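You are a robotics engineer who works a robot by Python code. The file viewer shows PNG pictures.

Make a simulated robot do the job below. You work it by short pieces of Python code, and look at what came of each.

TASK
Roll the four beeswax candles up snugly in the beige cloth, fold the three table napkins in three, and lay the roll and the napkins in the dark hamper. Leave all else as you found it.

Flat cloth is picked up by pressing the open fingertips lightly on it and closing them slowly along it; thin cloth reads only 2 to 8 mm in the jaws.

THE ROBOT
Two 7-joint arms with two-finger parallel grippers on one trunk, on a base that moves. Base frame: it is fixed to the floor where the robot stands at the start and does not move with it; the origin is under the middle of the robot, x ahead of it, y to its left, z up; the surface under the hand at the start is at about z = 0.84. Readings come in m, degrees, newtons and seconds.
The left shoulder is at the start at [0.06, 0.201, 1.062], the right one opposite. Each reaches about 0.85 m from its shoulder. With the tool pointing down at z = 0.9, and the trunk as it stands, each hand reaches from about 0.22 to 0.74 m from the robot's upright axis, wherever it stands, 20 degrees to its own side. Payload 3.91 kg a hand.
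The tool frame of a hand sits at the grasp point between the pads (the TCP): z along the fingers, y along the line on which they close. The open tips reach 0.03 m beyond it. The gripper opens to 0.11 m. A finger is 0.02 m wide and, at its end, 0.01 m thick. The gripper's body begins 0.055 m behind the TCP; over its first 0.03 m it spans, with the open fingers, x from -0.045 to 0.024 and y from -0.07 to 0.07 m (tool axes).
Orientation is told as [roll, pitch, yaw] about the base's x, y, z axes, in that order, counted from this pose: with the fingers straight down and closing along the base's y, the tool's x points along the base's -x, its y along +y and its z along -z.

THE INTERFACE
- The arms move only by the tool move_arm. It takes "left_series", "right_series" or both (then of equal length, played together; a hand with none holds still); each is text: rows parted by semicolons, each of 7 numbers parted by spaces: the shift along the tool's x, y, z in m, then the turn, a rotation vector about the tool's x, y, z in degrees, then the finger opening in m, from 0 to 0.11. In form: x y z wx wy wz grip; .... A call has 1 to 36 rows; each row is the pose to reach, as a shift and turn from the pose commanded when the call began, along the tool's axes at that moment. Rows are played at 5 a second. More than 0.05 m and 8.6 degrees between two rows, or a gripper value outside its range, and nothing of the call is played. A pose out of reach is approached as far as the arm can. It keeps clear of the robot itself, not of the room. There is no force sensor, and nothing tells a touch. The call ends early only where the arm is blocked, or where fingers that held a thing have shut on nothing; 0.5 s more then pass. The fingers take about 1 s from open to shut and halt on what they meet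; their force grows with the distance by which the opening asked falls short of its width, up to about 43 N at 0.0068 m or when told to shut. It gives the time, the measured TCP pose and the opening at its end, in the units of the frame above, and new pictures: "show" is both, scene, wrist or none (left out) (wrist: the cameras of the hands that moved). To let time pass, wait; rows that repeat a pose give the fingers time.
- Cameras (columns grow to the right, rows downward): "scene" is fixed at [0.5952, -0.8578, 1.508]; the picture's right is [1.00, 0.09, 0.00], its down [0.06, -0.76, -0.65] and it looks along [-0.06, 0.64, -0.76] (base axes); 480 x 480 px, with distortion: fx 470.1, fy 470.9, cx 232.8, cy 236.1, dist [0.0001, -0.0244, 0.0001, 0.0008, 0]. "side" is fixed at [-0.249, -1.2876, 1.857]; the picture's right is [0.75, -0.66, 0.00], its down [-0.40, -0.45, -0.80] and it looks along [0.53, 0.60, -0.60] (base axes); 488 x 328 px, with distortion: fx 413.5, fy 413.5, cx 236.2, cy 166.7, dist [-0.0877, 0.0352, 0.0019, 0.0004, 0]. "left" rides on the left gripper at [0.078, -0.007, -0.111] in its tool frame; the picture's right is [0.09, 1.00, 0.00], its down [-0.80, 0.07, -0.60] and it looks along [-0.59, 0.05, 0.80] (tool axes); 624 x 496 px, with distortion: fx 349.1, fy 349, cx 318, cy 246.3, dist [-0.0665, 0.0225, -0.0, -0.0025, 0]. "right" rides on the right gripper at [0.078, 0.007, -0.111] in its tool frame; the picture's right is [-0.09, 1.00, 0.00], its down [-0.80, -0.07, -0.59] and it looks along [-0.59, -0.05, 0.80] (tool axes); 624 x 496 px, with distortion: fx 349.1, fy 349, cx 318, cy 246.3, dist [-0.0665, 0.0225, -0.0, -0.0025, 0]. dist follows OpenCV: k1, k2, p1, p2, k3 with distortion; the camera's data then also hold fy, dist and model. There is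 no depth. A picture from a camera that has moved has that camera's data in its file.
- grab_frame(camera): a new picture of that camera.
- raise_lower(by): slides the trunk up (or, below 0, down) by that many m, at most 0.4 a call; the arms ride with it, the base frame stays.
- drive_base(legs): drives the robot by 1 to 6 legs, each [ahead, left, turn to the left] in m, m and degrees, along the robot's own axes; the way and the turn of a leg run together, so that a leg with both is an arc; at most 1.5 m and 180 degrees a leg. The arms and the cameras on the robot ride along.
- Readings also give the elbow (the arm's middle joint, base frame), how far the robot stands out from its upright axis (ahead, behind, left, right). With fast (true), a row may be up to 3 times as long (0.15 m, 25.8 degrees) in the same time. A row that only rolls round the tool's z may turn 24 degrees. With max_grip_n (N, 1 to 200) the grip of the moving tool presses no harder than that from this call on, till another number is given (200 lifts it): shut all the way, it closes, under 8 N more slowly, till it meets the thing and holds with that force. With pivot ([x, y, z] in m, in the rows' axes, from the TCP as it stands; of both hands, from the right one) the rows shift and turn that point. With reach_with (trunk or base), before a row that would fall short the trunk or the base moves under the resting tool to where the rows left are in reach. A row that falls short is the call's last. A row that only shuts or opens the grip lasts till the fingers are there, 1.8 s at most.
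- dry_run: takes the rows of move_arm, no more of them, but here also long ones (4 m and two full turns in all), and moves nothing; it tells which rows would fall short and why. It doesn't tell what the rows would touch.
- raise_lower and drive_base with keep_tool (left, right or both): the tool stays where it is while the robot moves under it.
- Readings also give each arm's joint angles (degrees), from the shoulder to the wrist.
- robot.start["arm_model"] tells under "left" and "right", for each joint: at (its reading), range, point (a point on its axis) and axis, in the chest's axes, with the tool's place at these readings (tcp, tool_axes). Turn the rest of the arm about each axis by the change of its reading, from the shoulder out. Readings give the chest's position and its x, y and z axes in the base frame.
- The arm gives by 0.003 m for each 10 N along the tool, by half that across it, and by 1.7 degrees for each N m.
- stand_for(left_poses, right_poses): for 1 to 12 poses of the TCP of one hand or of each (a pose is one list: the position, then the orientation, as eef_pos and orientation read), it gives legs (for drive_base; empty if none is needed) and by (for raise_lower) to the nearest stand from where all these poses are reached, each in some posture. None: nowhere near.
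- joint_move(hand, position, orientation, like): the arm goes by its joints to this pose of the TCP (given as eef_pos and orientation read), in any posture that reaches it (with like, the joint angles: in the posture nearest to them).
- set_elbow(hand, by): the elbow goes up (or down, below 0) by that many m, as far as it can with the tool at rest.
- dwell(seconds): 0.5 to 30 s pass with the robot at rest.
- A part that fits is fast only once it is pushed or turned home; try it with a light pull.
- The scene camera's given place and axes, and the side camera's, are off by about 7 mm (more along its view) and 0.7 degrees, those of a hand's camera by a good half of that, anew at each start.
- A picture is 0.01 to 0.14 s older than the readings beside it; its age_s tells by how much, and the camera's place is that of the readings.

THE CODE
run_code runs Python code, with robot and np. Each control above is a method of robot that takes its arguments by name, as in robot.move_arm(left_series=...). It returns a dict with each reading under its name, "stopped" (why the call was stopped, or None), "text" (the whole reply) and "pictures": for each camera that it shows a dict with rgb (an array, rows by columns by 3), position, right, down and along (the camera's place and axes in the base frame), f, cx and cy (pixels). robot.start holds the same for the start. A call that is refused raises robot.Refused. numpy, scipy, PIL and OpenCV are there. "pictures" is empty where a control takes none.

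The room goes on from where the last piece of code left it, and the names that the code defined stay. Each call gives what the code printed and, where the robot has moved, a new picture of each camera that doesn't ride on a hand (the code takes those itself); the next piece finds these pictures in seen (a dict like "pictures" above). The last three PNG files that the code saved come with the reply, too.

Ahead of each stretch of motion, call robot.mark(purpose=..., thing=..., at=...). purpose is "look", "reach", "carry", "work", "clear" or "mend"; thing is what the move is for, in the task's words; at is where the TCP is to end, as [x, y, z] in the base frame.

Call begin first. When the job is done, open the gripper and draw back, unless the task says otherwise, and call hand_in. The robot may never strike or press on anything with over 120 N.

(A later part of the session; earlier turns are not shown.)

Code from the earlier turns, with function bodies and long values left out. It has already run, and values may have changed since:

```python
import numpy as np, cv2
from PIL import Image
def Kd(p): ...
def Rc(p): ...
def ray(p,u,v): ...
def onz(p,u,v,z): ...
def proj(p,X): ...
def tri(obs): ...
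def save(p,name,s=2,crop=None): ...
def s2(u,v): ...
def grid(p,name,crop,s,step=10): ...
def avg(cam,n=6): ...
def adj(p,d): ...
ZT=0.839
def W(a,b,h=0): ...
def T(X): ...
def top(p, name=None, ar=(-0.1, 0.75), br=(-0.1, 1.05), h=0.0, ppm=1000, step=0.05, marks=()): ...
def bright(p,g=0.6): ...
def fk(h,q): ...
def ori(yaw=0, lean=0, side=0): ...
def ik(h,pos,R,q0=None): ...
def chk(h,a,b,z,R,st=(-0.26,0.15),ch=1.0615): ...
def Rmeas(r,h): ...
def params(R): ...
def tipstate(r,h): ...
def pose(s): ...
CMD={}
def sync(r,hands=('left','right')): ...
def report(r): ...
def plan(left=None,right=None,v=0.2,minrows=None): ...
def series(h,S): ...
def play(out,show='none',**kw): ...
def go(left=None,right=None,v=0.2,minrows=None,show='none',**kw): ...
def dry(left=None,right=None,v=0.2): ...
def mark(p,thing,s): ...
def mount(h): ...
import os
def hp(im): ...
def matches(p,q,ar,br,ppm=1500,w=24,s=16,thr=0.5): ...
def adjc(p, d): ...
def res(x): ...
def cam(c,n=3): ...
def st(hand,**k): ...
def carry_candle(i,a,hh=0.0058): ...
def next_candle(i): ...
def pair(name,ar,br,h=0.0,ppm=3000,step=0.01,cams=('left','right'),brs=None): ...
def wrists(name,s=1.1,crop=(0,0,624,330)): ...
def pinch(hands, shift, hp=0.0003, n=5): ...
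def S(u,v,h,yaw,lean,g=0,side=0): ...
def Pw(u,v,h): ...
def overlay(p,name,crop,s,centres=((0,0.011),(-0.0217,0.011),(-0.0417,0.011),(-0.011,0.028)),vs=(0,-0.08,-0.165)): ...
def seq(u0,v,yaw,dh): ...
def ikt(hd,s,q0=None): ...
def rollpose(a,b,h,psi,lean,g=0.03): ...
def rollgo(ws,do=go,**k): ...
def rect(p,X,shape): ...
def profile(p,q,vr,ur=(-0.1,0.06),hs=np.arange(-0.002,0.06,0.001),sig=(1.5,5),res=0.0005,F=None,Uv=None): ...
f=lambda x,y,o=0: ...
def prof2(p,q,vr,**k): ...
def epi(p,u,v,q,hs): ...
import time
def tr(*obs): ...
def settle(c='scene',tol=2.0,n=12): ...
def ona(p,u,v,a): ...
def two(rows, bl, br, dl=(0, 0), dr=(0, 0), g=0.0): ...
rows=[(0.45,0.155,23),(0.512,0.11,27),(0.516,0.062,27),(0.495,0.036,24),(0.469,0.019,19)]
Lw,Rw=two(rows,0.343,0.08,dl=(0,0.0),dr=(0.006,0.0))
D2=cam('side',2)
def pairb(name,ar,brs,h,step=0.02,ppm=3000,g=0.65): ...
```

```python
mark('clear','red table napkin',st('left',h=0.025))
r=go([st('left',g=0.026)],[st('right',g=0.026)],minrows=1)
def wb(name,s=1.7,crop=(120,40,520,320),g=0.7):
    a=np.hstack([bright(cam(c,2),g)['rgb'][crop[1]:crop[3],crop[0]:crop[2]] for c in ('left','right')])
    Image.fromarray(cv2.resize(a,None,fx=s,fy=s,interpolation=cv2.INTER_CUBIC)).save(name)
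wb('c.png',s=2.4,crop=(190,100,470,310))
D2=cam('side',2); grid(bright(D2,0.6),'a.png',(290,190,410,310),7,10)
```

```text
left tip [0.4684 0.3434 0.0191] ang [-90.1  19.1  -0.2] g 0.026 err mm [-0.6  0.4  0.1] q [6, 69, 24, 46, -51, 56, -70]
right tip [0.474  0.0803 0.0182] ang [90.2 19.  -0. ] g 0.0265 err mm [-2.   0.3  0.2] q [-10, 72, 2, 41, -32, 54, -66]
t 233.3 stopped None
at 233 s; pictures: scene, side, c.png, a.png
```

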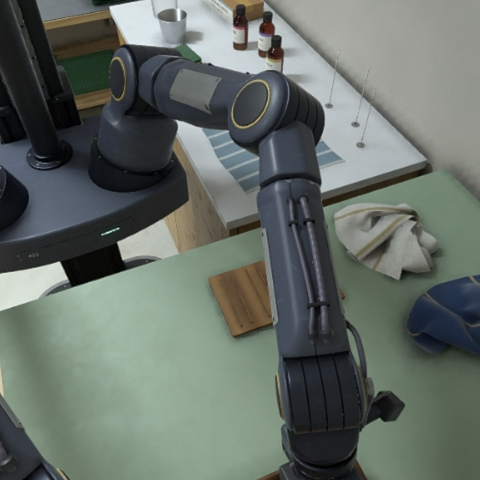

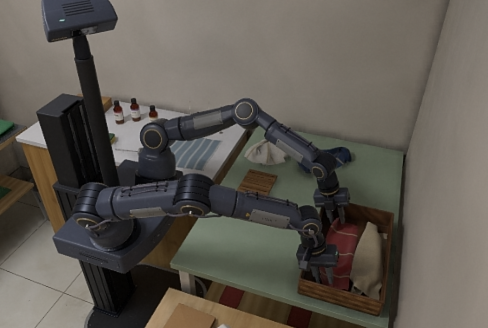

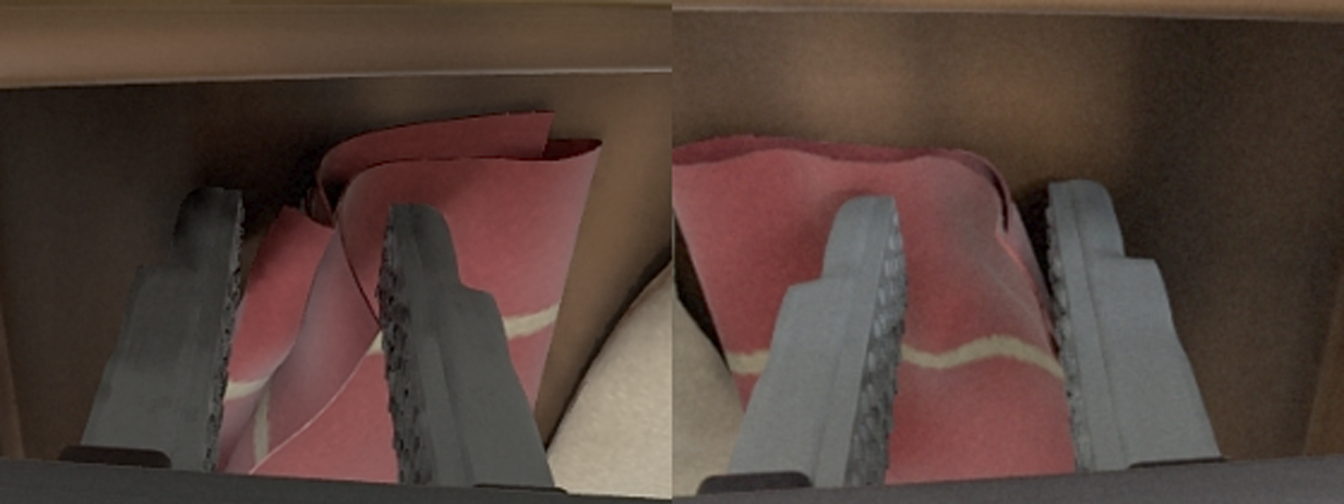

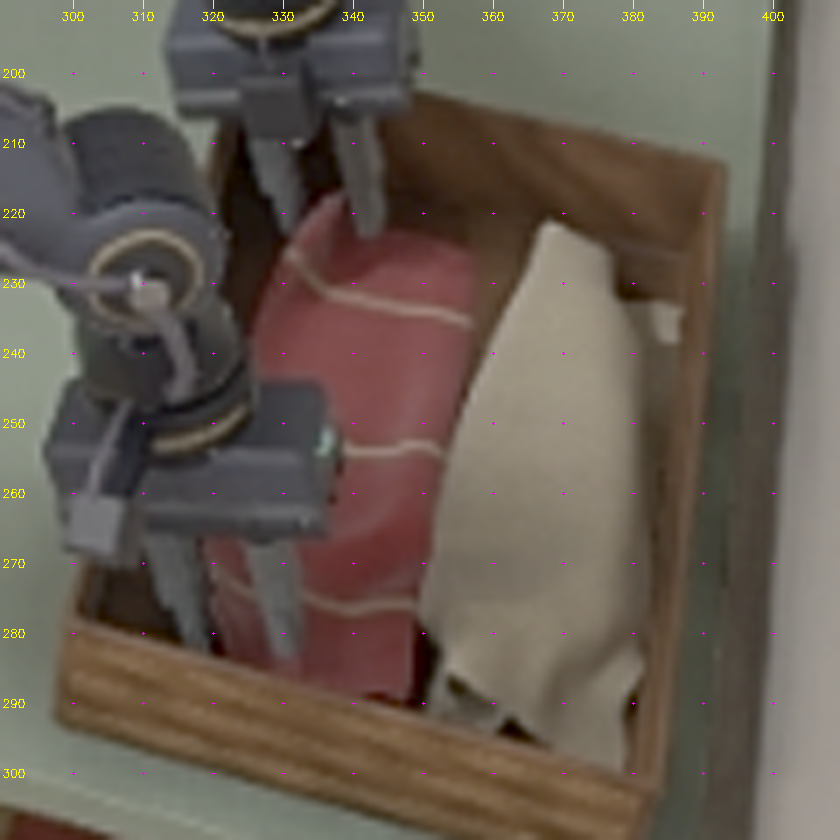

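```python
Lw=[[0.458,0.343,0.026,-90,14,0,0.026],[0.456,0.343,0.07,-90,14,0,0.026]]
Rw=[[0.464,0.08,0.027,90,15,0,0.026],[0.462,0.08,0.07,90,15,0,0.026]]
dry(Lw,Rw)
r=go(Lw,Rw,v=[0.04,0.1])
wb('c.png',s=2.0,crop=(160,60,500,310))
pairb('a.png',(0.39,0.60),[(0.21,0.40),(0.02,0.21)],0.012)
D2=cam('side',3); grid(bright(D2,0.6),'b.png',(290,190,410,310),7,10)
```

```text
3 rows: every row is in reach
left tip [0.4557 0.343  0.0708] ang [-90.2  14.2  -0.3] g 0.026 err mm [-0.3 -0.   0.8] q [4, 66, 25, 41, -47, 68, -74]
right tip [0.4604 0.0805 0.071 ] ang [90.2 15.   0.2] g 0.0265 err mm [-1.6  0.5  1. ] q [-11, 69, 4, 38, -29, 65, -68]
t 234.7 stopped None
at 235 s; pictures: scene, side, c.png, a.png, b.png
```

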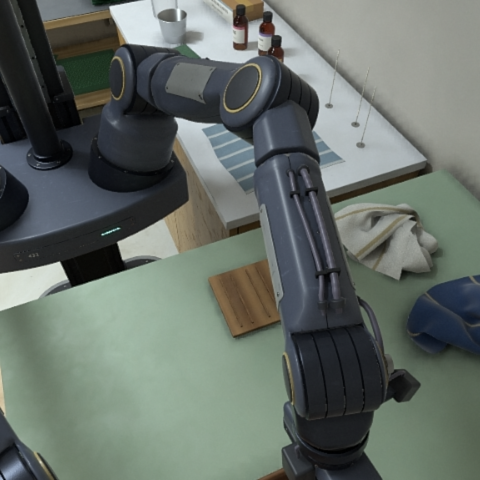

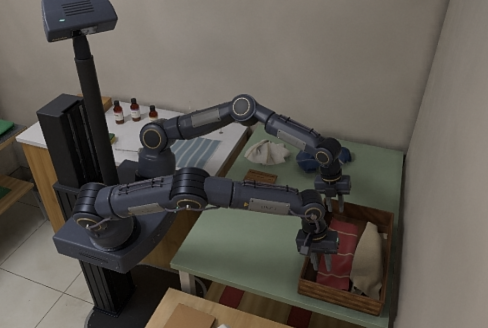

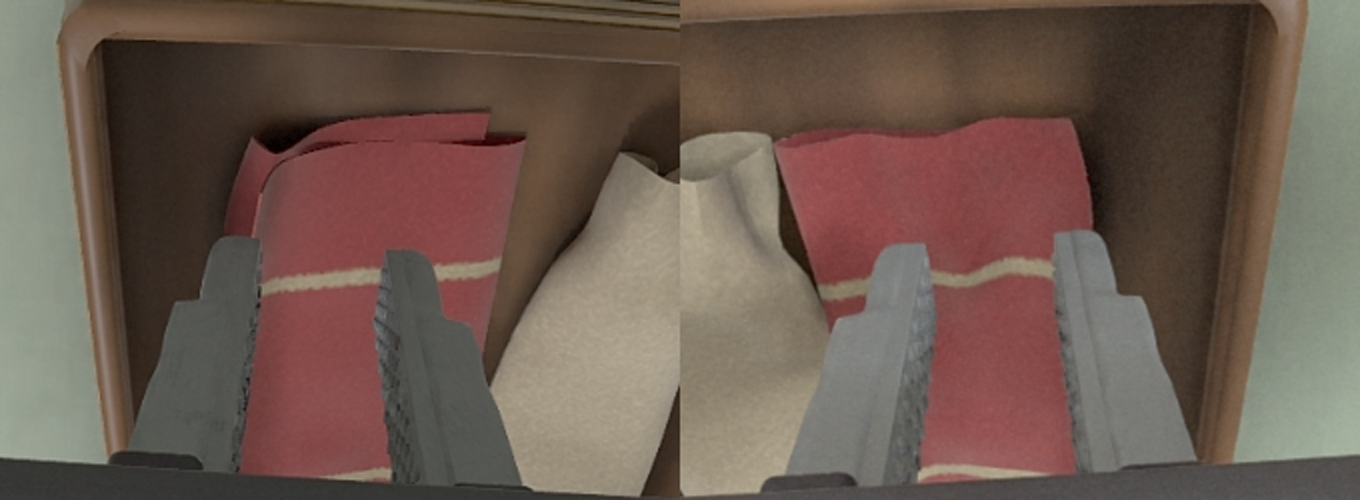

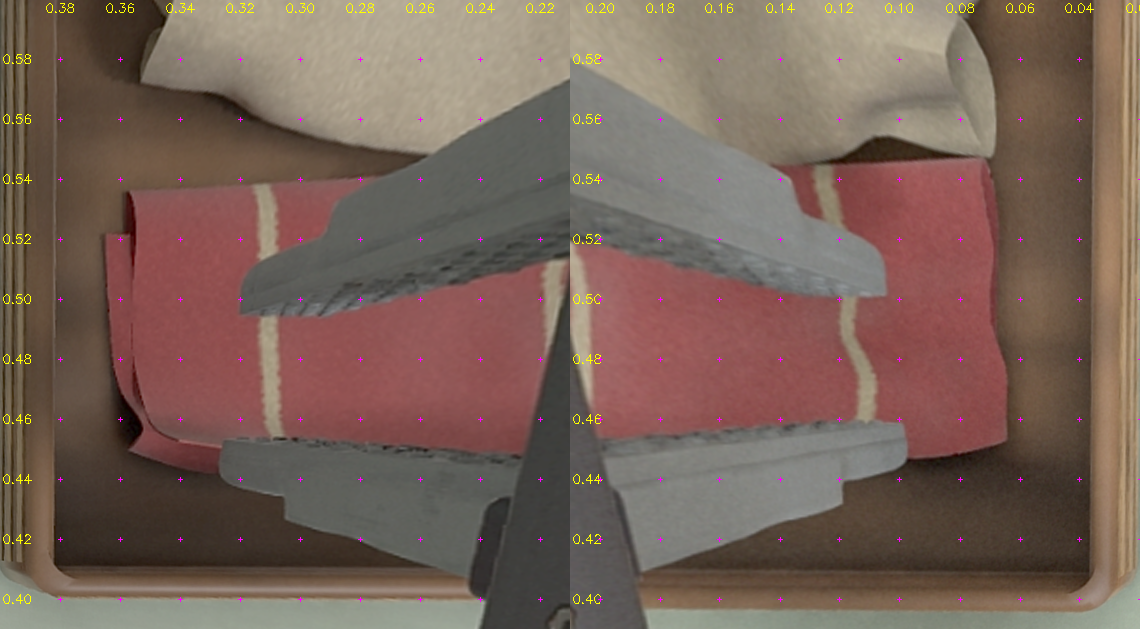

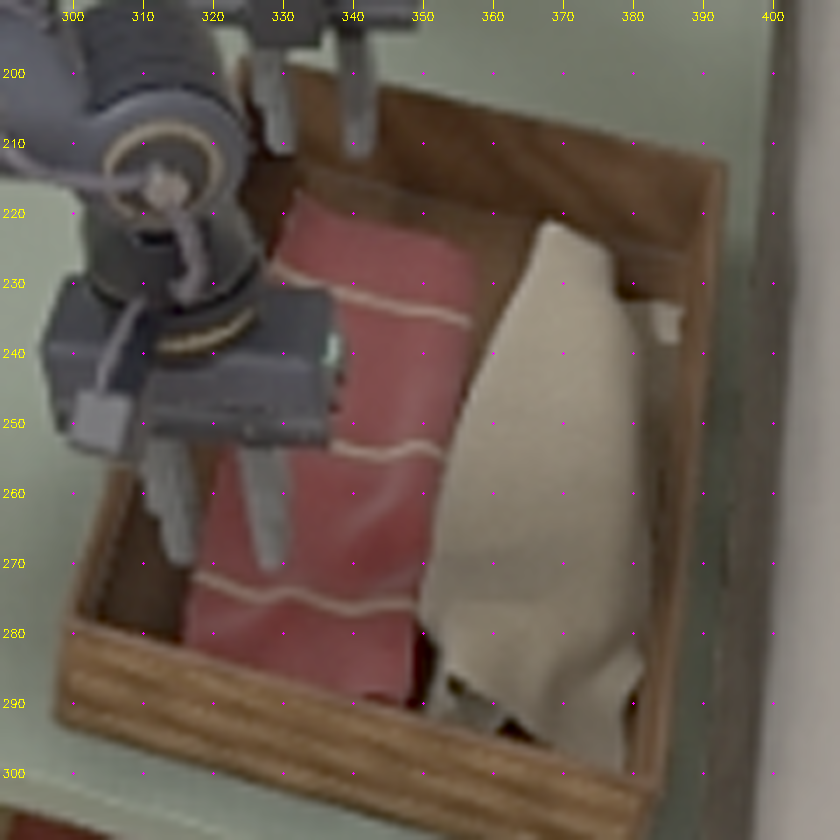

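```python
Lw=[[0.487,0.345,0.05,-90,18,0,0.02],[0.484,0.345,0.027,-90,16,0,0.02],[0.466,0.345,0.017,-90,12,0,0.02],[0.457,0.345,0.0155,-90,11,0,0.02],[0.459,0.345,0.075,-90,13,0,0.02]]
Rw=[[0.45,0.08,0.10,90,15,0,0.03],[0.42,0.08,0.125,90,14,5,0.035],[0.38,0.075,0.145,90,12,12,0.04],[0.34,0.07,0.16,90,10,20,0.045],[0.29,0.065,0.17,90,8,30,0.05]]
dry(Lw,Rw)
mark('work','red table napkin',Lw[3])
r=go(Lw,Rw,v=0.09,minrows=[2,2,2,2,3])
N2=cam('left',2)
Image.fromarray(bright(N2,0.7)['rgb'][60:310,160:500]).resize((1020,750),Image.BICUBIC).save('c.png')
D2=cam('side',3); grid(bright(D2,0.6),'b.png',(290,190,410,310),7,10)
S2=cam('scene',3); grid(S2,'a.png',(320,190,460,300),8,10)
```

```text
6 rows: every row is in reach
left tip [0.4584 0.3447 0.0754] ang [-90.1  13.   -0.1] g 0.02 err mm [-0.6 -0.3  0.4] q [2, 68, 24, 36, -46, 71, -76]
right tip [0.2883 0.065  0.1709] ang [89.8  8.  29.7] g 0.0495 err mm [-1.7 -0.   0.9] q [9, 33, 22, 86, -4, 53, -77]
t 237.8 stopped None
at 238 s; pictures: scene, side, c.png, b.png, a.png
```

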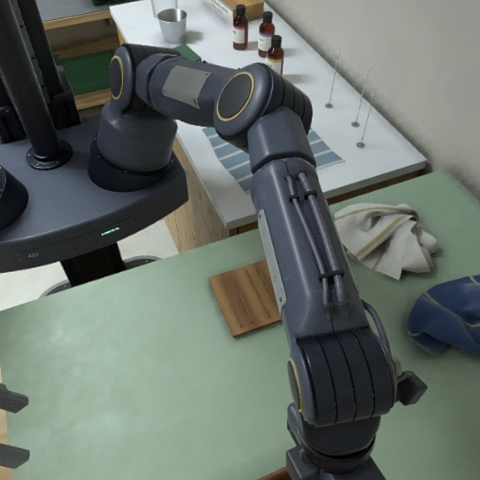

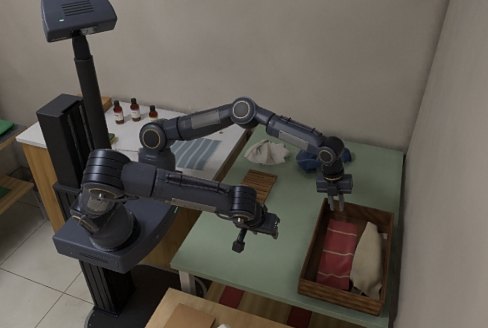

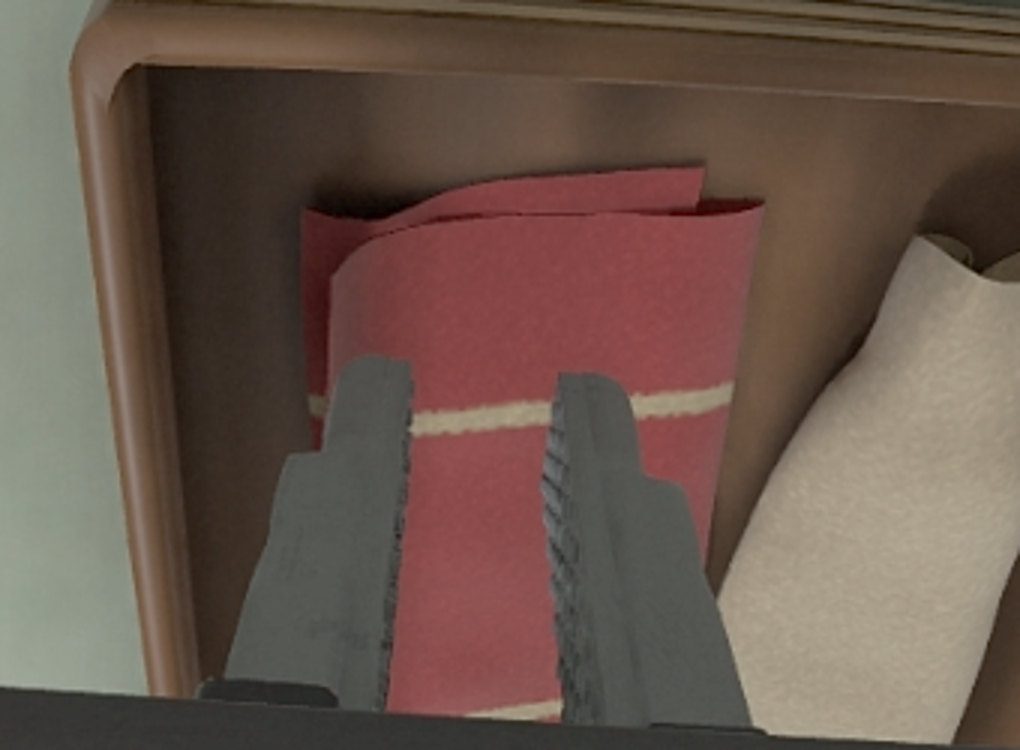

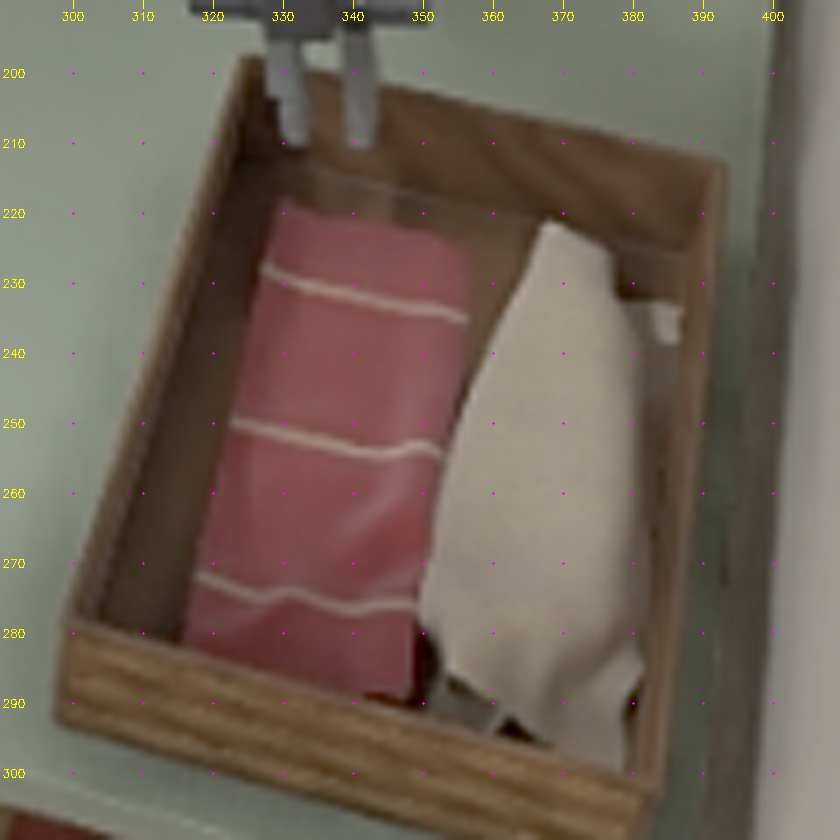

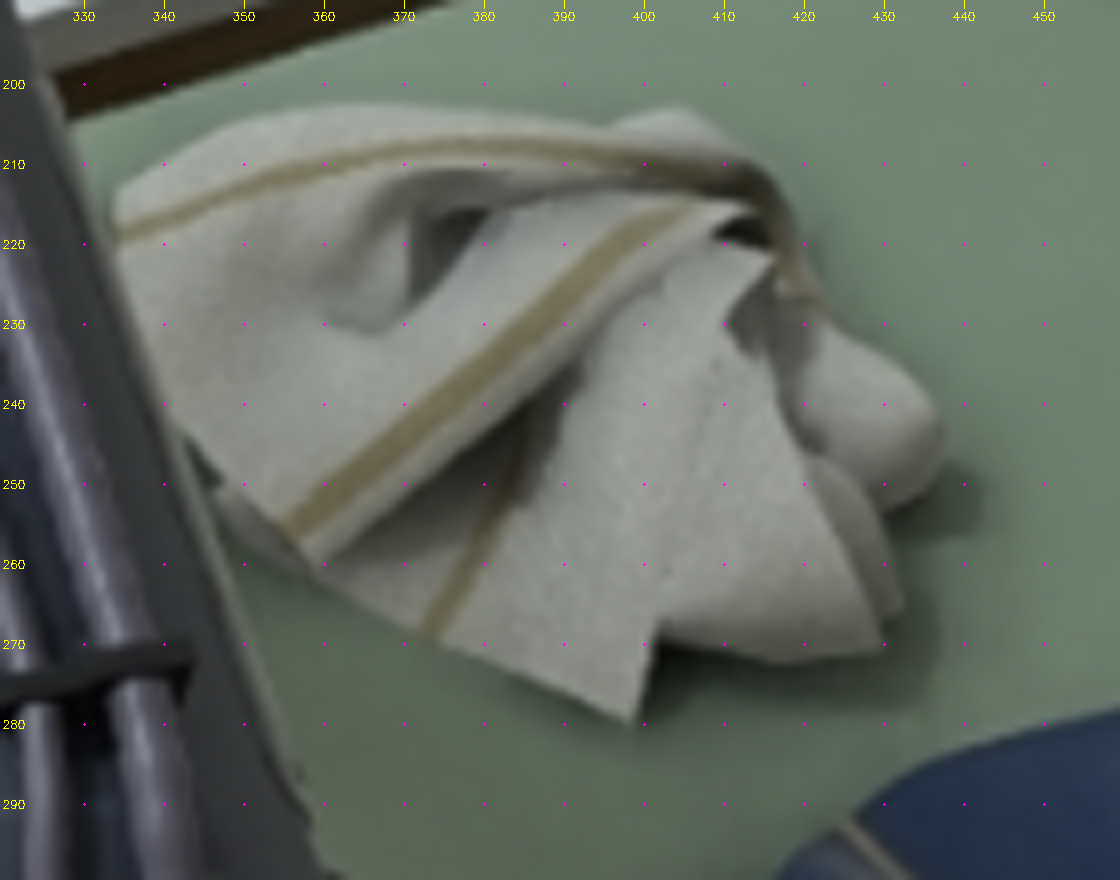

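```python
for uv in [(398.5,280),(373,269),(402,267.5)]: print(np.round(T(onz(S2,*uv,ZT+0.002)),4))
H=[0.2,0.655,0.085,-132,0,0,0.043]
print(ikt('left',H))
Lw=[[0.40,0.40,0.125,-98,10,0,0.03],[0.27,0.58,0.125,-122,3,0,0.04],H]
dry(Lw)
mark('reach','white table napkin',[0.19,0.65,0,-132,0,0,0])
r=go(Lw,v=0.2)
N1=cam('left',3); S1=cam('scene',3)
grid(N1,'a.png',(100,20,560,320),2.4,20)
top(N1,'b.png',ar=(0.1,0.26),br=(0.56,0.74),h=0.002,ppm=5000,step=0.01)
```

```text
[0.2048 0.6444 0.002 ]
[0.1681 0.6172 0.002 ]
[0.1852 0.6657 0.002 ]
([49, 36, 32, 74, -40, 70, -144], np.float64(0.0), np.float64(0.0))
11 rows: every row is in reach
left tip [0.1984 0.656  0.0847] ang [-1.319e+02 -2.000e-01 -1.000e-01] g 0.0442 err mm [-1.6  1.  -0.3] q [51, 36, 35, 74, -41, 71, -144]
right tip [0.288  0.0658 0.1705] ang [89.9  8.1 30.1] g 0.0495 err mm [-2.   0.8  0.5] q [10, 33, 22, 86, -4, 53, -78]
t 240.9 stopped None
at 241 s; pictures: scene, side, a.png, b.png
```

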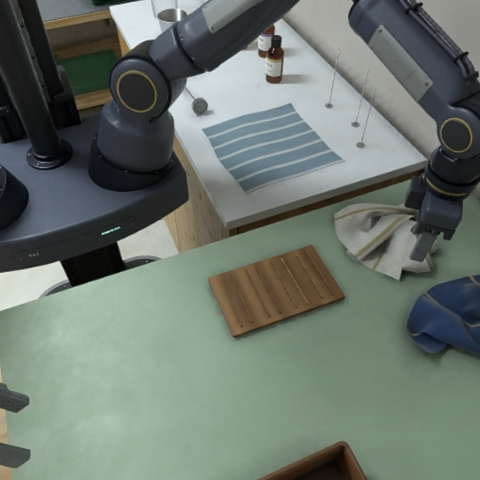

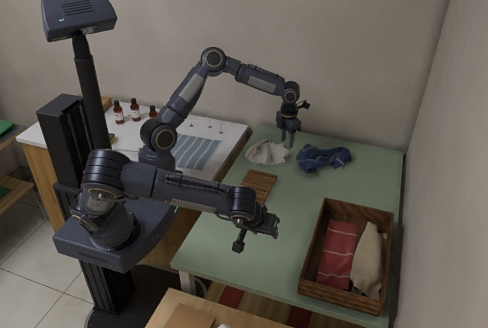

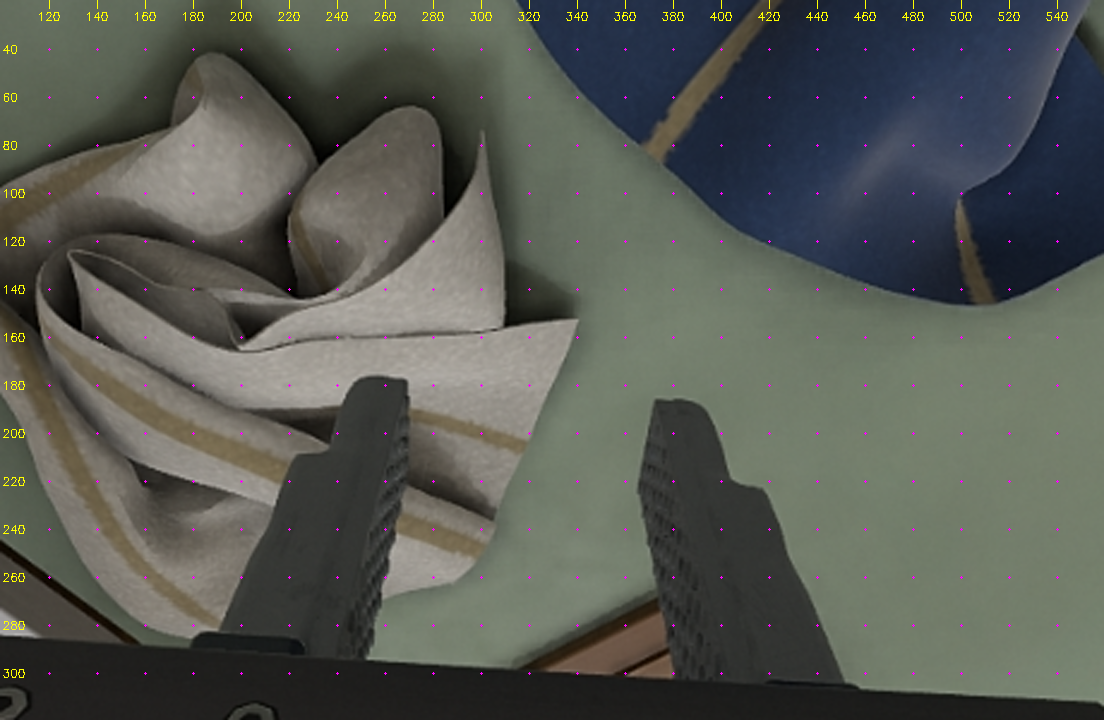

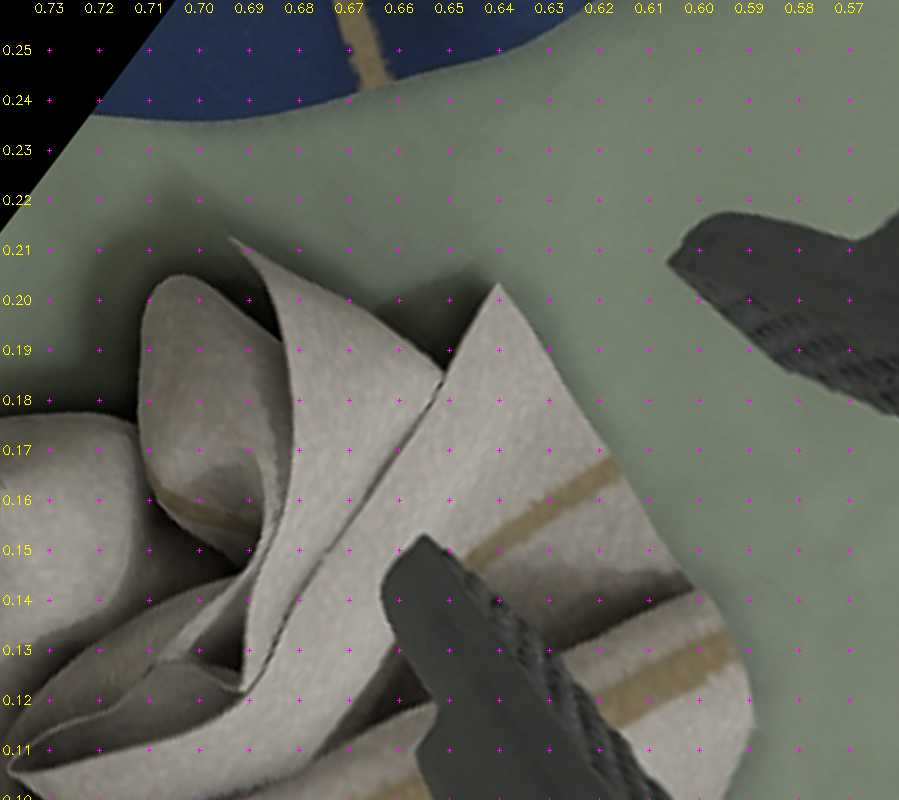

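```python
tr((N1,340.3,152.3),(S2,398.7,280))
tr((N1,300.5,73),(S2,429.7,270.3))
tr((N1,320,206),(S2,373,269))
tr((N1,129,124),(S2,416,222))
grid(N1,'a.png',(190,50,360,220),6,10)
for uv in [(309.5,157),(309,130),(290,105),(270,125),(245,141),(200,164)]:
    print(uv); epi(N1,*uv,S2,[0.0,0.01,0.02,0.03,0.04])
```

```text
[0.2052 0.6423 0.0055] [[1.1, -1.5], [-0.5, -0.6]]
[0.2152 0.6962 0.0159] [[0.2, -0.4], [-0.1, -0.1]]
[0.1685 0.6165 0.0031] [[0.2, -0.1], [-0.0, -0.1]]
[0.1204 0.7364 0.0234] [[0.2, -0.1], [0.0, -0.1]]
(309.5, 157)
0.0 [0.1845 0.6497] [393.8 270.8]
0.01 [0.1872 0.6528] [397.8 268. ]
0.02 [0.1899 0.6559] [401.8 265.2]
0.03 [0.1926 0.659 ] [405.9 262.3]
0.04 [0.1954 0.6621] [410.1 259.4]
(309, 130)
0.0 [0.1956 0.6644] [404.6 272.9]
0.01 [0.1978 0.6668] [408.2 270. ]
0.02 [0.2    0.6693] [411.9 267.1]
0.03 [0.2022 0.6717] [415.6 264.2]
0.04 [0.2045 0.6742] [419.4 261.2]
(290, 105)
0.0 [0.1958 0.6839] [414.  269.4]
0.01 [0.1981 0.6854] [417.2 266.7]
0.02 [0.2003 0.687 ] [420.5 264. ]
0.03 [0.2025 0.6886] [423.9 261.1]
0.04 [0.2047 0.6902] [427.3 258.3]
(270, 125)
0.0 [0.1777 0.682 ] [406.8 262. ]
0.01 [0.1807 0.6837] [410.2 259.6]
0.02 [0.1837 0.6853] [413.8 257.2]
0.03 [0.1867 0.687 ] [417.4 254.6]
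0.04 [0.1898 0.6886] [421. 252.]
(245, 141)
0.0 [0.1575 0.6841] [400.9 253.4]
0.01 [0.1614 0.6857] [404.5 251.3]
0.02 [0.1654 0.6872] [408.2 249.1]
0.03 [0.1693 0.6888] [412.  246.9]
0.04 [0.1732 0.6903] [415.8 244.7]
(200, 164)
0.0 [0.1215 0.6912] [392.5 237.9]
0.01 [0.127  0.6925] [396.3 236.4]
0.02 [0.1326 0.6937] [400.1 234.8]
0.03 [0.1381 0.695 ] [404.1 233.2]
0.04 [0.1436 0.6962] [408.2 231.6]
at 241 s; pictures: a.png
```

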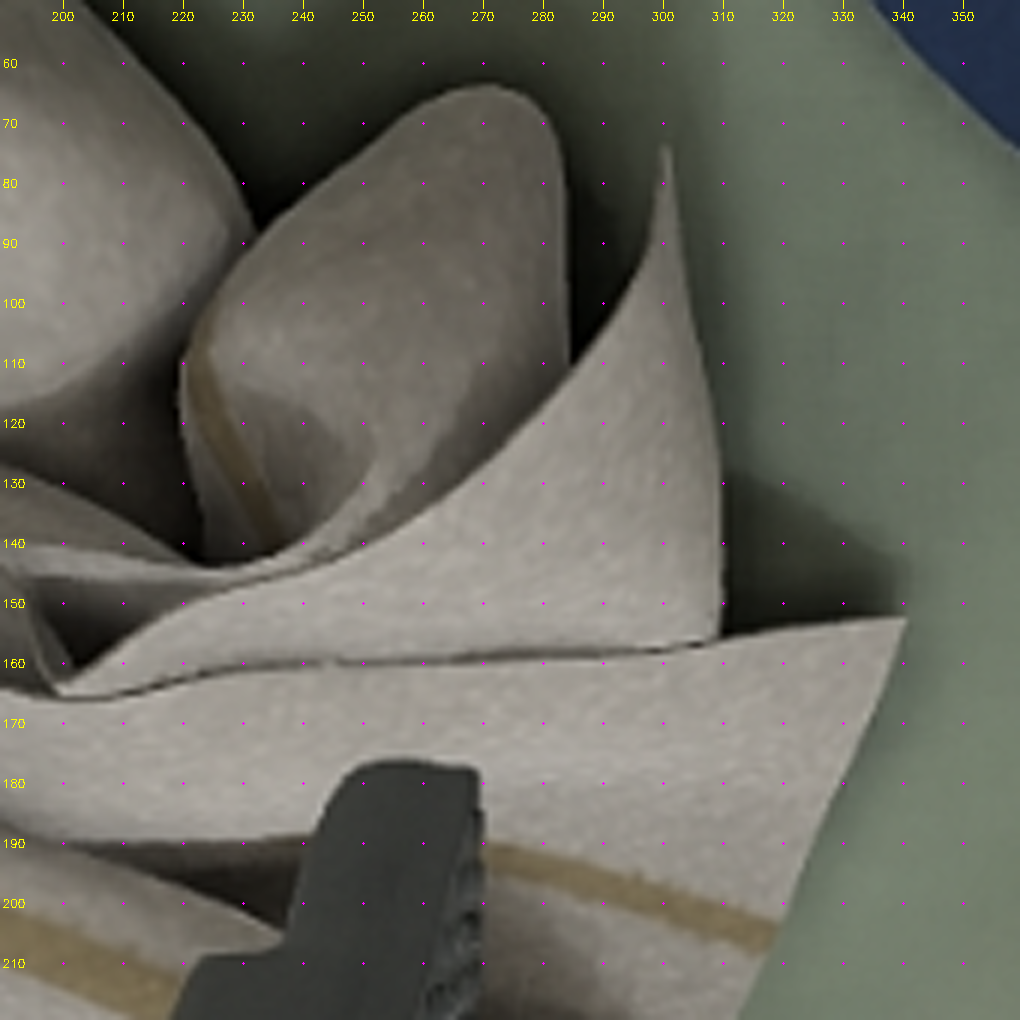

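```python
G=[0.190,0.634,0.03,-38.3,0,0,0.038]
r=go([[0.194,0.644,0.062,-80,0,0,0.038],G],v=0.1)
N3=cam('left',3)
def overlay(p,name,s,crop,scale=4,h=0.002):
    # footprints of both finger tips for state s at height h
    pos,R=pose(np.array([s[0],s[1],h,*s[3:]],float)); tip=pos+0.03*R[:,2]
    im=cv2.resize(p['rgb'][crop[1]:crop[3],crop[0]:crop[2]],None,fx=scale,fy=scale,interpolation=cv2.INTER_CUBIC).copy()
    for sg in (1,-1):
        P=[tip+x*R[:,0]+sg*(s[6]/2+y)*R[:,1] for x,y in ((-.01,0),(.01,0),(.01,.01),(-.01,.01))]
        uv=(proj(p,np.array(P))-crop[:2]+.5)*scale
        cv2.polylines(im,[uv.round().astype(np.int32)],True,(255,0,255),1)
    Image.fromarray(im).save(name)
S_=tipstate(r,'left')
overlay(N3,'a.png',S_,(190,40,450,260),4,0.004)
overlay(N1,'b.png',S_,(220,80,400,240),5,0.004)
```

```text
left tip [0.1894 0.634  0.0297] ang [-38.5  -0.2  -0.2] g 0.0382 err mm [-0.6  0.  -0.3] q [41, 36, 16, 82, -32, 57, -52]
right tip [0.2879 0.0656 0.1706] ang [89.9  8.1 30.1] g 0.0495 err mm [-2.1  0.6  0.6] q [10, 33, 22, 86, -4, 53, -78]
t 244.2 stopped None
at 244 s; pictures: scene, side, a.png, b.png
```

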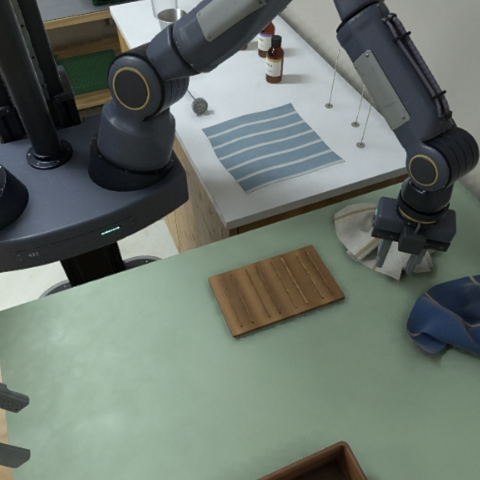

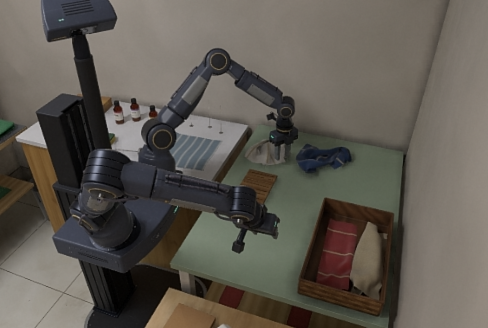

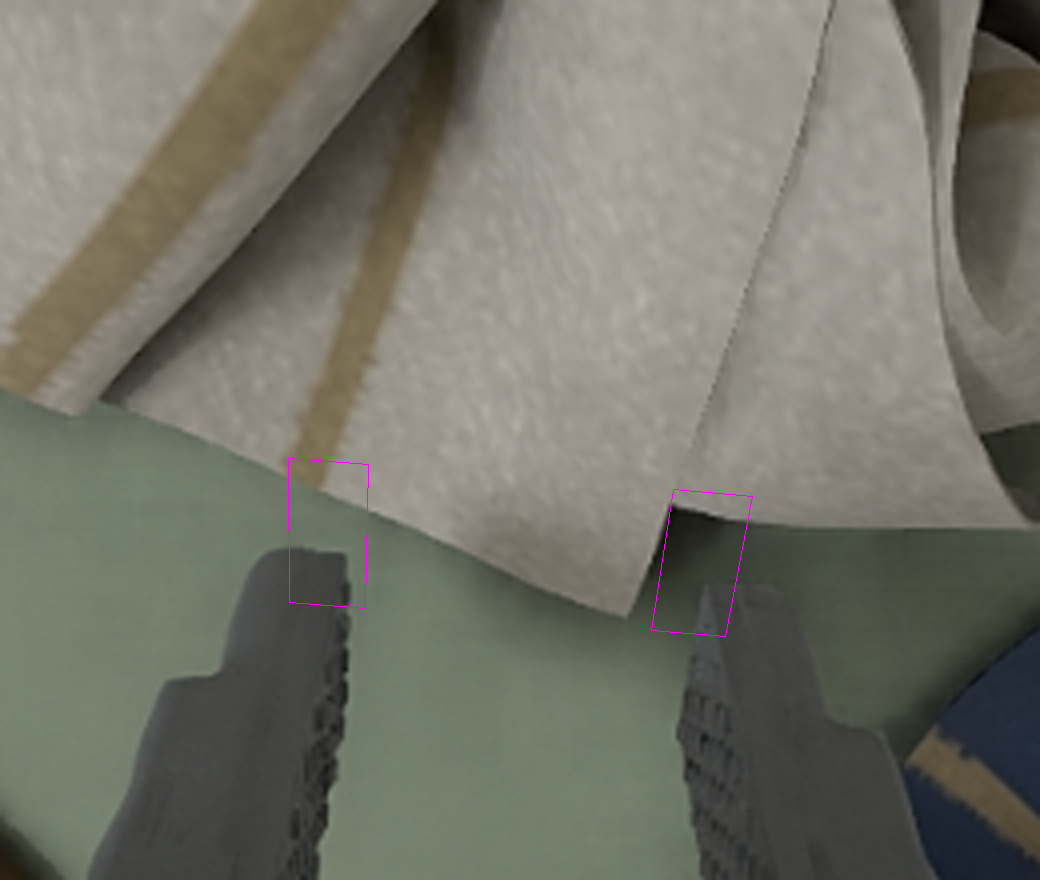

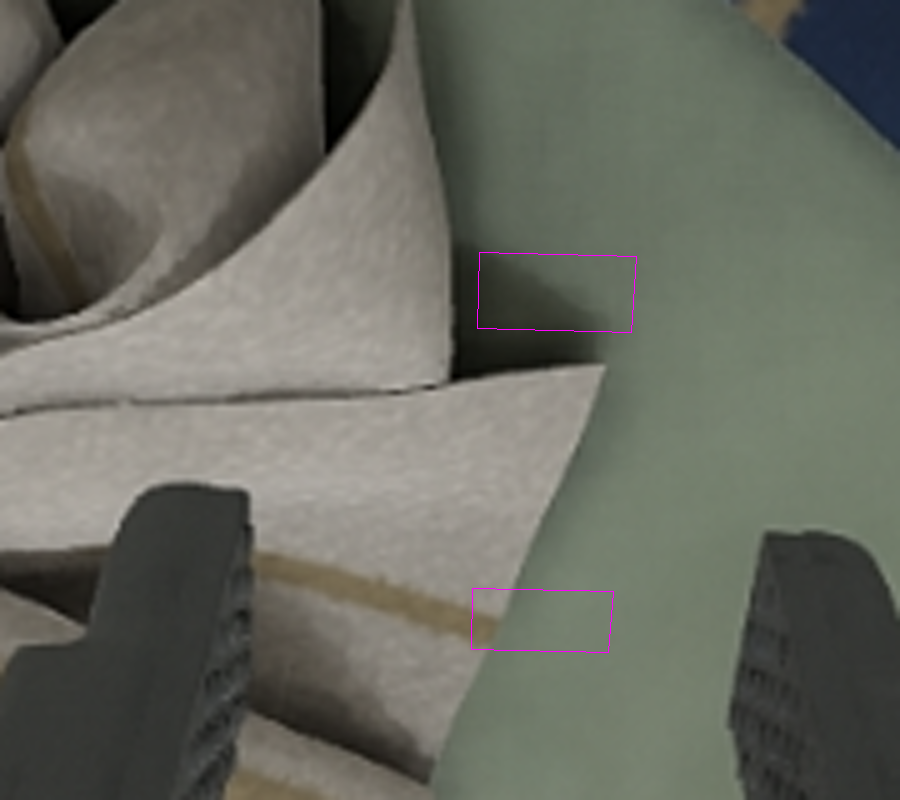

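```python
tr((N1,340.3,152.3),(N3,346.2,194))
r=go([[0.1888,0.6352,-0.0005,-44,0,0,0.038]],v=0.06)
w0=cam('left',1)
mark('work','white table napkin',[0.176,0.622,0,-44,0,0,0])
r=pinch(['left'],(-0.018*0.695,-0.018*0.719),hp=None,n=7)
w1=cam('left',1)
Image.fromarray(np.hstack([w0['rgb'][60:300,190:450],w1['rgb'][60:300,190:450]])).resize((1456,672),Image.BICUBIC).save('a.png')
```

```text
[0.2043 0.6419 0.0066] [[0.4, 0.4], [0.5, -0.5]]
left tip [0.1881 0.6352 0.0021] ang [-43.9   0.   -0.1] g 0.0382 err mm [-0.7 -0.   2.6] q [42, 39, 16, 83, -34, 54, -57]
right tip [0.2877 0.0651 0.1706] ang [89.9  8.1 30.1] g 0.0495 err mm [-2.3  0.1  0.6] q [10, 33, 22, 86, -4, 53, -78]
t 245.1 stopped None
left tip [0.1758 0.623  0.0021] ang [-44.2  -0.   -0. ] g 0.0085 err mm [-0.5  0.7  2.6] q [42, 37, 16, 87, -35, 52, -55]
right tip [0.2878 0.0653 0.1705] ang [89.9  8.1 30.1] g 0.0495 err mm [-2.2  0.3  0.5] q [10, 33, 22, 86, -4, 53, -78]
t 246.9 stopped None
at 247 s; pictures: scene, side, a.png
```

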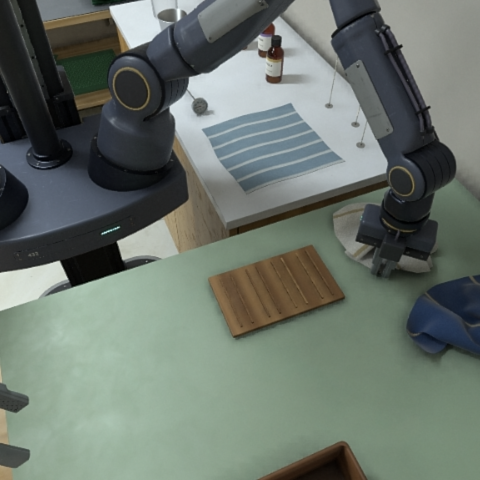

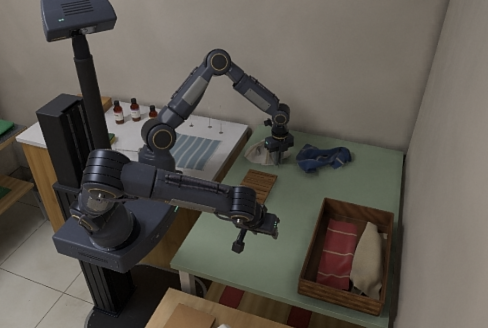

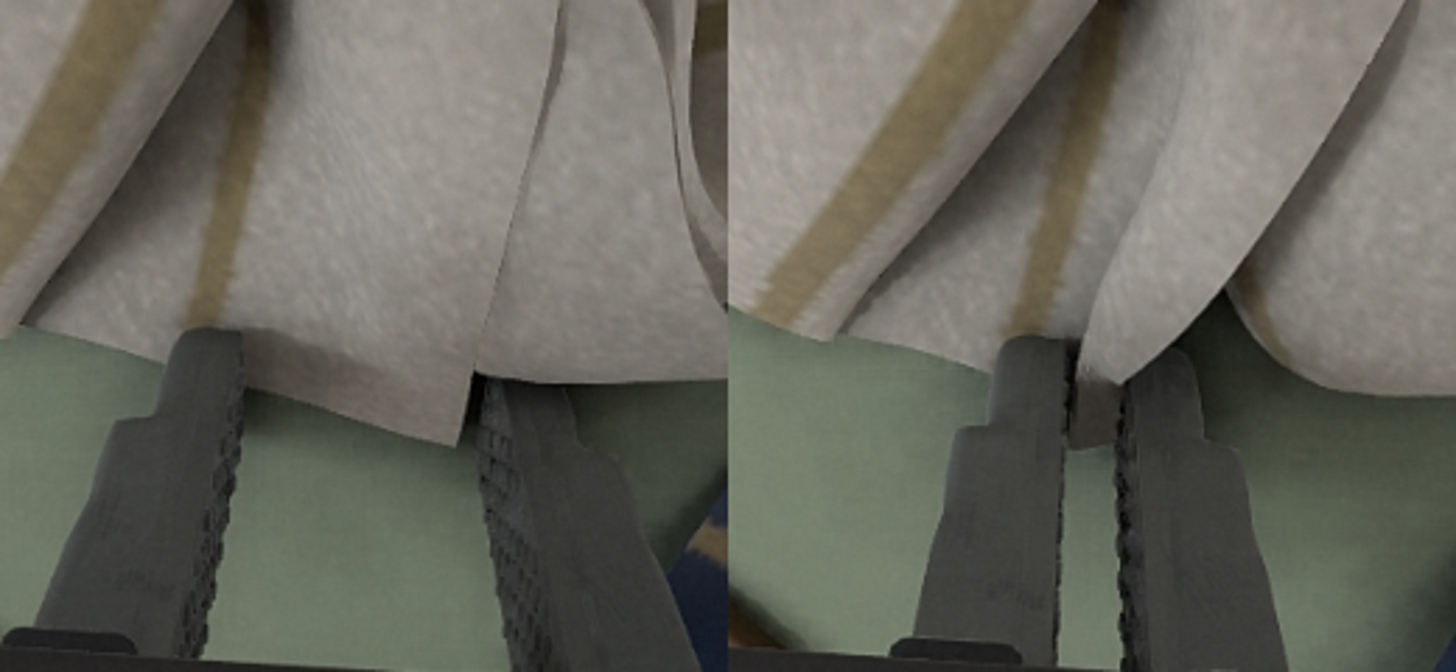

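```python
mark('carry','white table napkin',[0.24,0.31,0.44,60,25,-15,0])
r=go([st('left',h=0.004),st('left',h=0.012),st('left',h=0.07,a=0.17,b=0.635)],v=[0.03,0.04,0.1],minrows=[2,1,1])
w1=cam('left',1); S1=cam('scene',1)
Image.fromarray(np.hstack([w1['rgb'][0:300,160:480],cv2.resize(S1['rgb'][160:310,310:470],None,fx=2,fy=2,interpolation=cv2.INTER_CUBIC)])).resize((1408,660),Image.BICUBIC).save('a.png')
```

```text
left tip [0.1693 0.6357 0.0703] ang [-44.2  -0.1  -0.1] g 0.0083 err mm [-0.7  0.7  0.3] q [44, 30, 20, 85, -32, 61, -59]
right tip [0.288  0.0657 0.1706] ang [89.9  8.1 30.1] g 0.0495 err mm [-2.   0.7  0.6] q [10, 33, 22, 86, -4, 53, -78]
t 248.6 stopped None
at 249 s; pictures: scene, side, a.png
```

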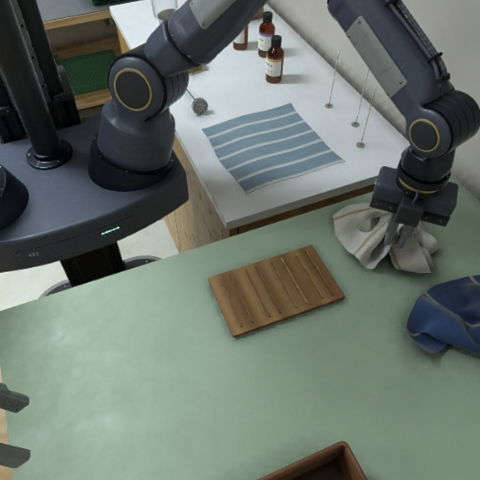

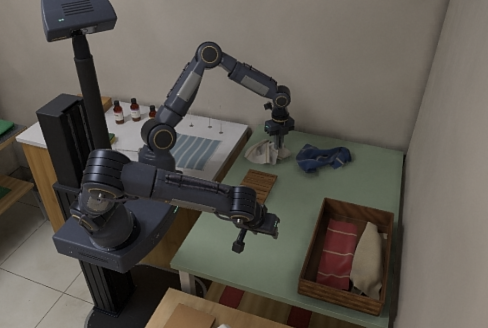

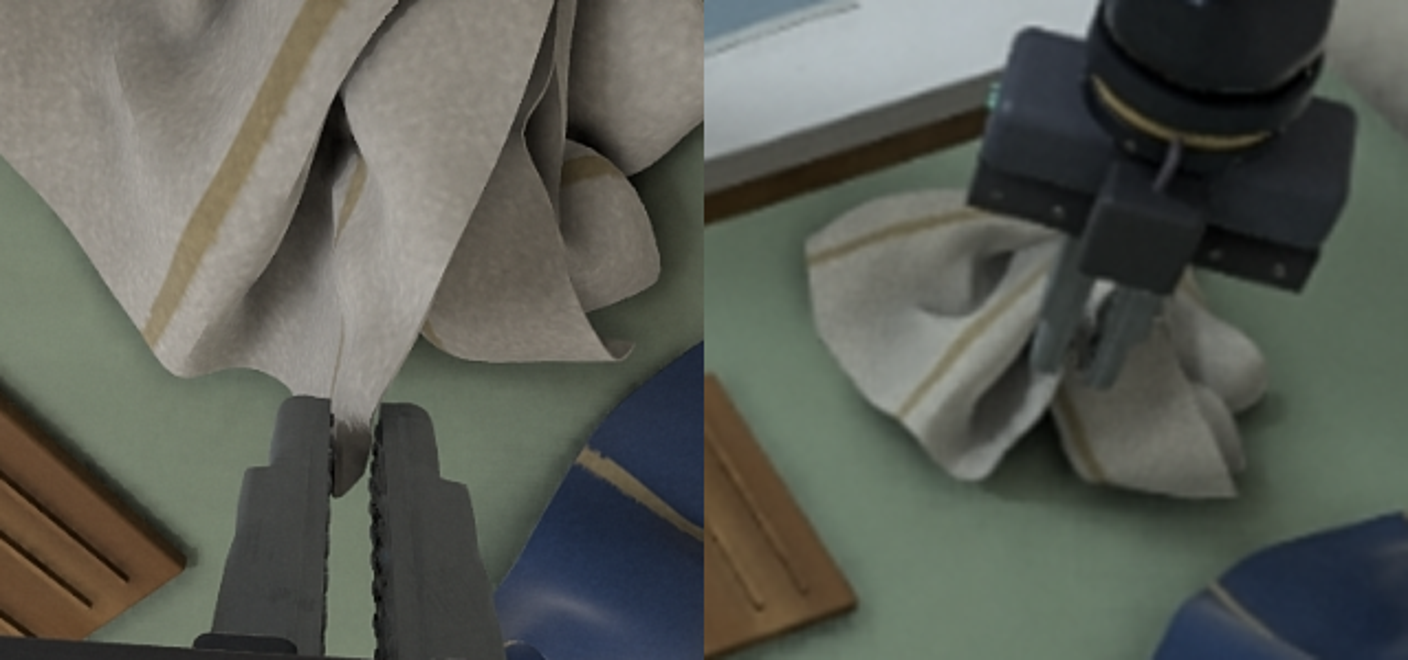

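```python
E=[0.24,0.31,0.44,70,25,-15,0]
Lw=[[0.155,0.645,0.2,-25,8,5,0],[0.16,0.62,0.37,5,20,12,0],[0.20,0.49,0.44,38,26,2,0],E]
RP=[0.25,0.10,0.19,90,10,60,0.05]
c=CMD['right']; Rw=[list(c+(np.array(RP)-c)*k) for k in (0.1,0.35,0.7,1.0)]
dry(Lw,Rw)
r=go(Lw,Rw,v=0.17)
time.sleep(1.5); settle()
S2=cam('scene',1); D2=cam('side',1); R2=cam('right',1)
grid(bright(S2,0.8),'b.png',(100,100,320,410),4,10)
grid(bright(D2,0.7),'c.png',(235,95,315,230),9,5)
grid(R2,'a.png',(160,0,480,310),3.5,20)
```

```text
20 rows: every row is in reach
left tip [0.2394 0.3098 0.4409] ang [ 69.8  25.2 -15. ] g 0.0085 err mm [-0.6 -0.2  0.9] q [6, 14, 39, 65, -25, 84, 96]
right tip [0.2476 0.0995 0.1908] ang [89.9  9.9 60. ] g 0.0495 err mm [-2.4 -0.5  0.8] q [35, 35, 43, 100, 24, 42, -103]
t 253.2 stopped None
settled 5 0
at 259 s; pictures: scene, side, b.png, c.png, a.png
```

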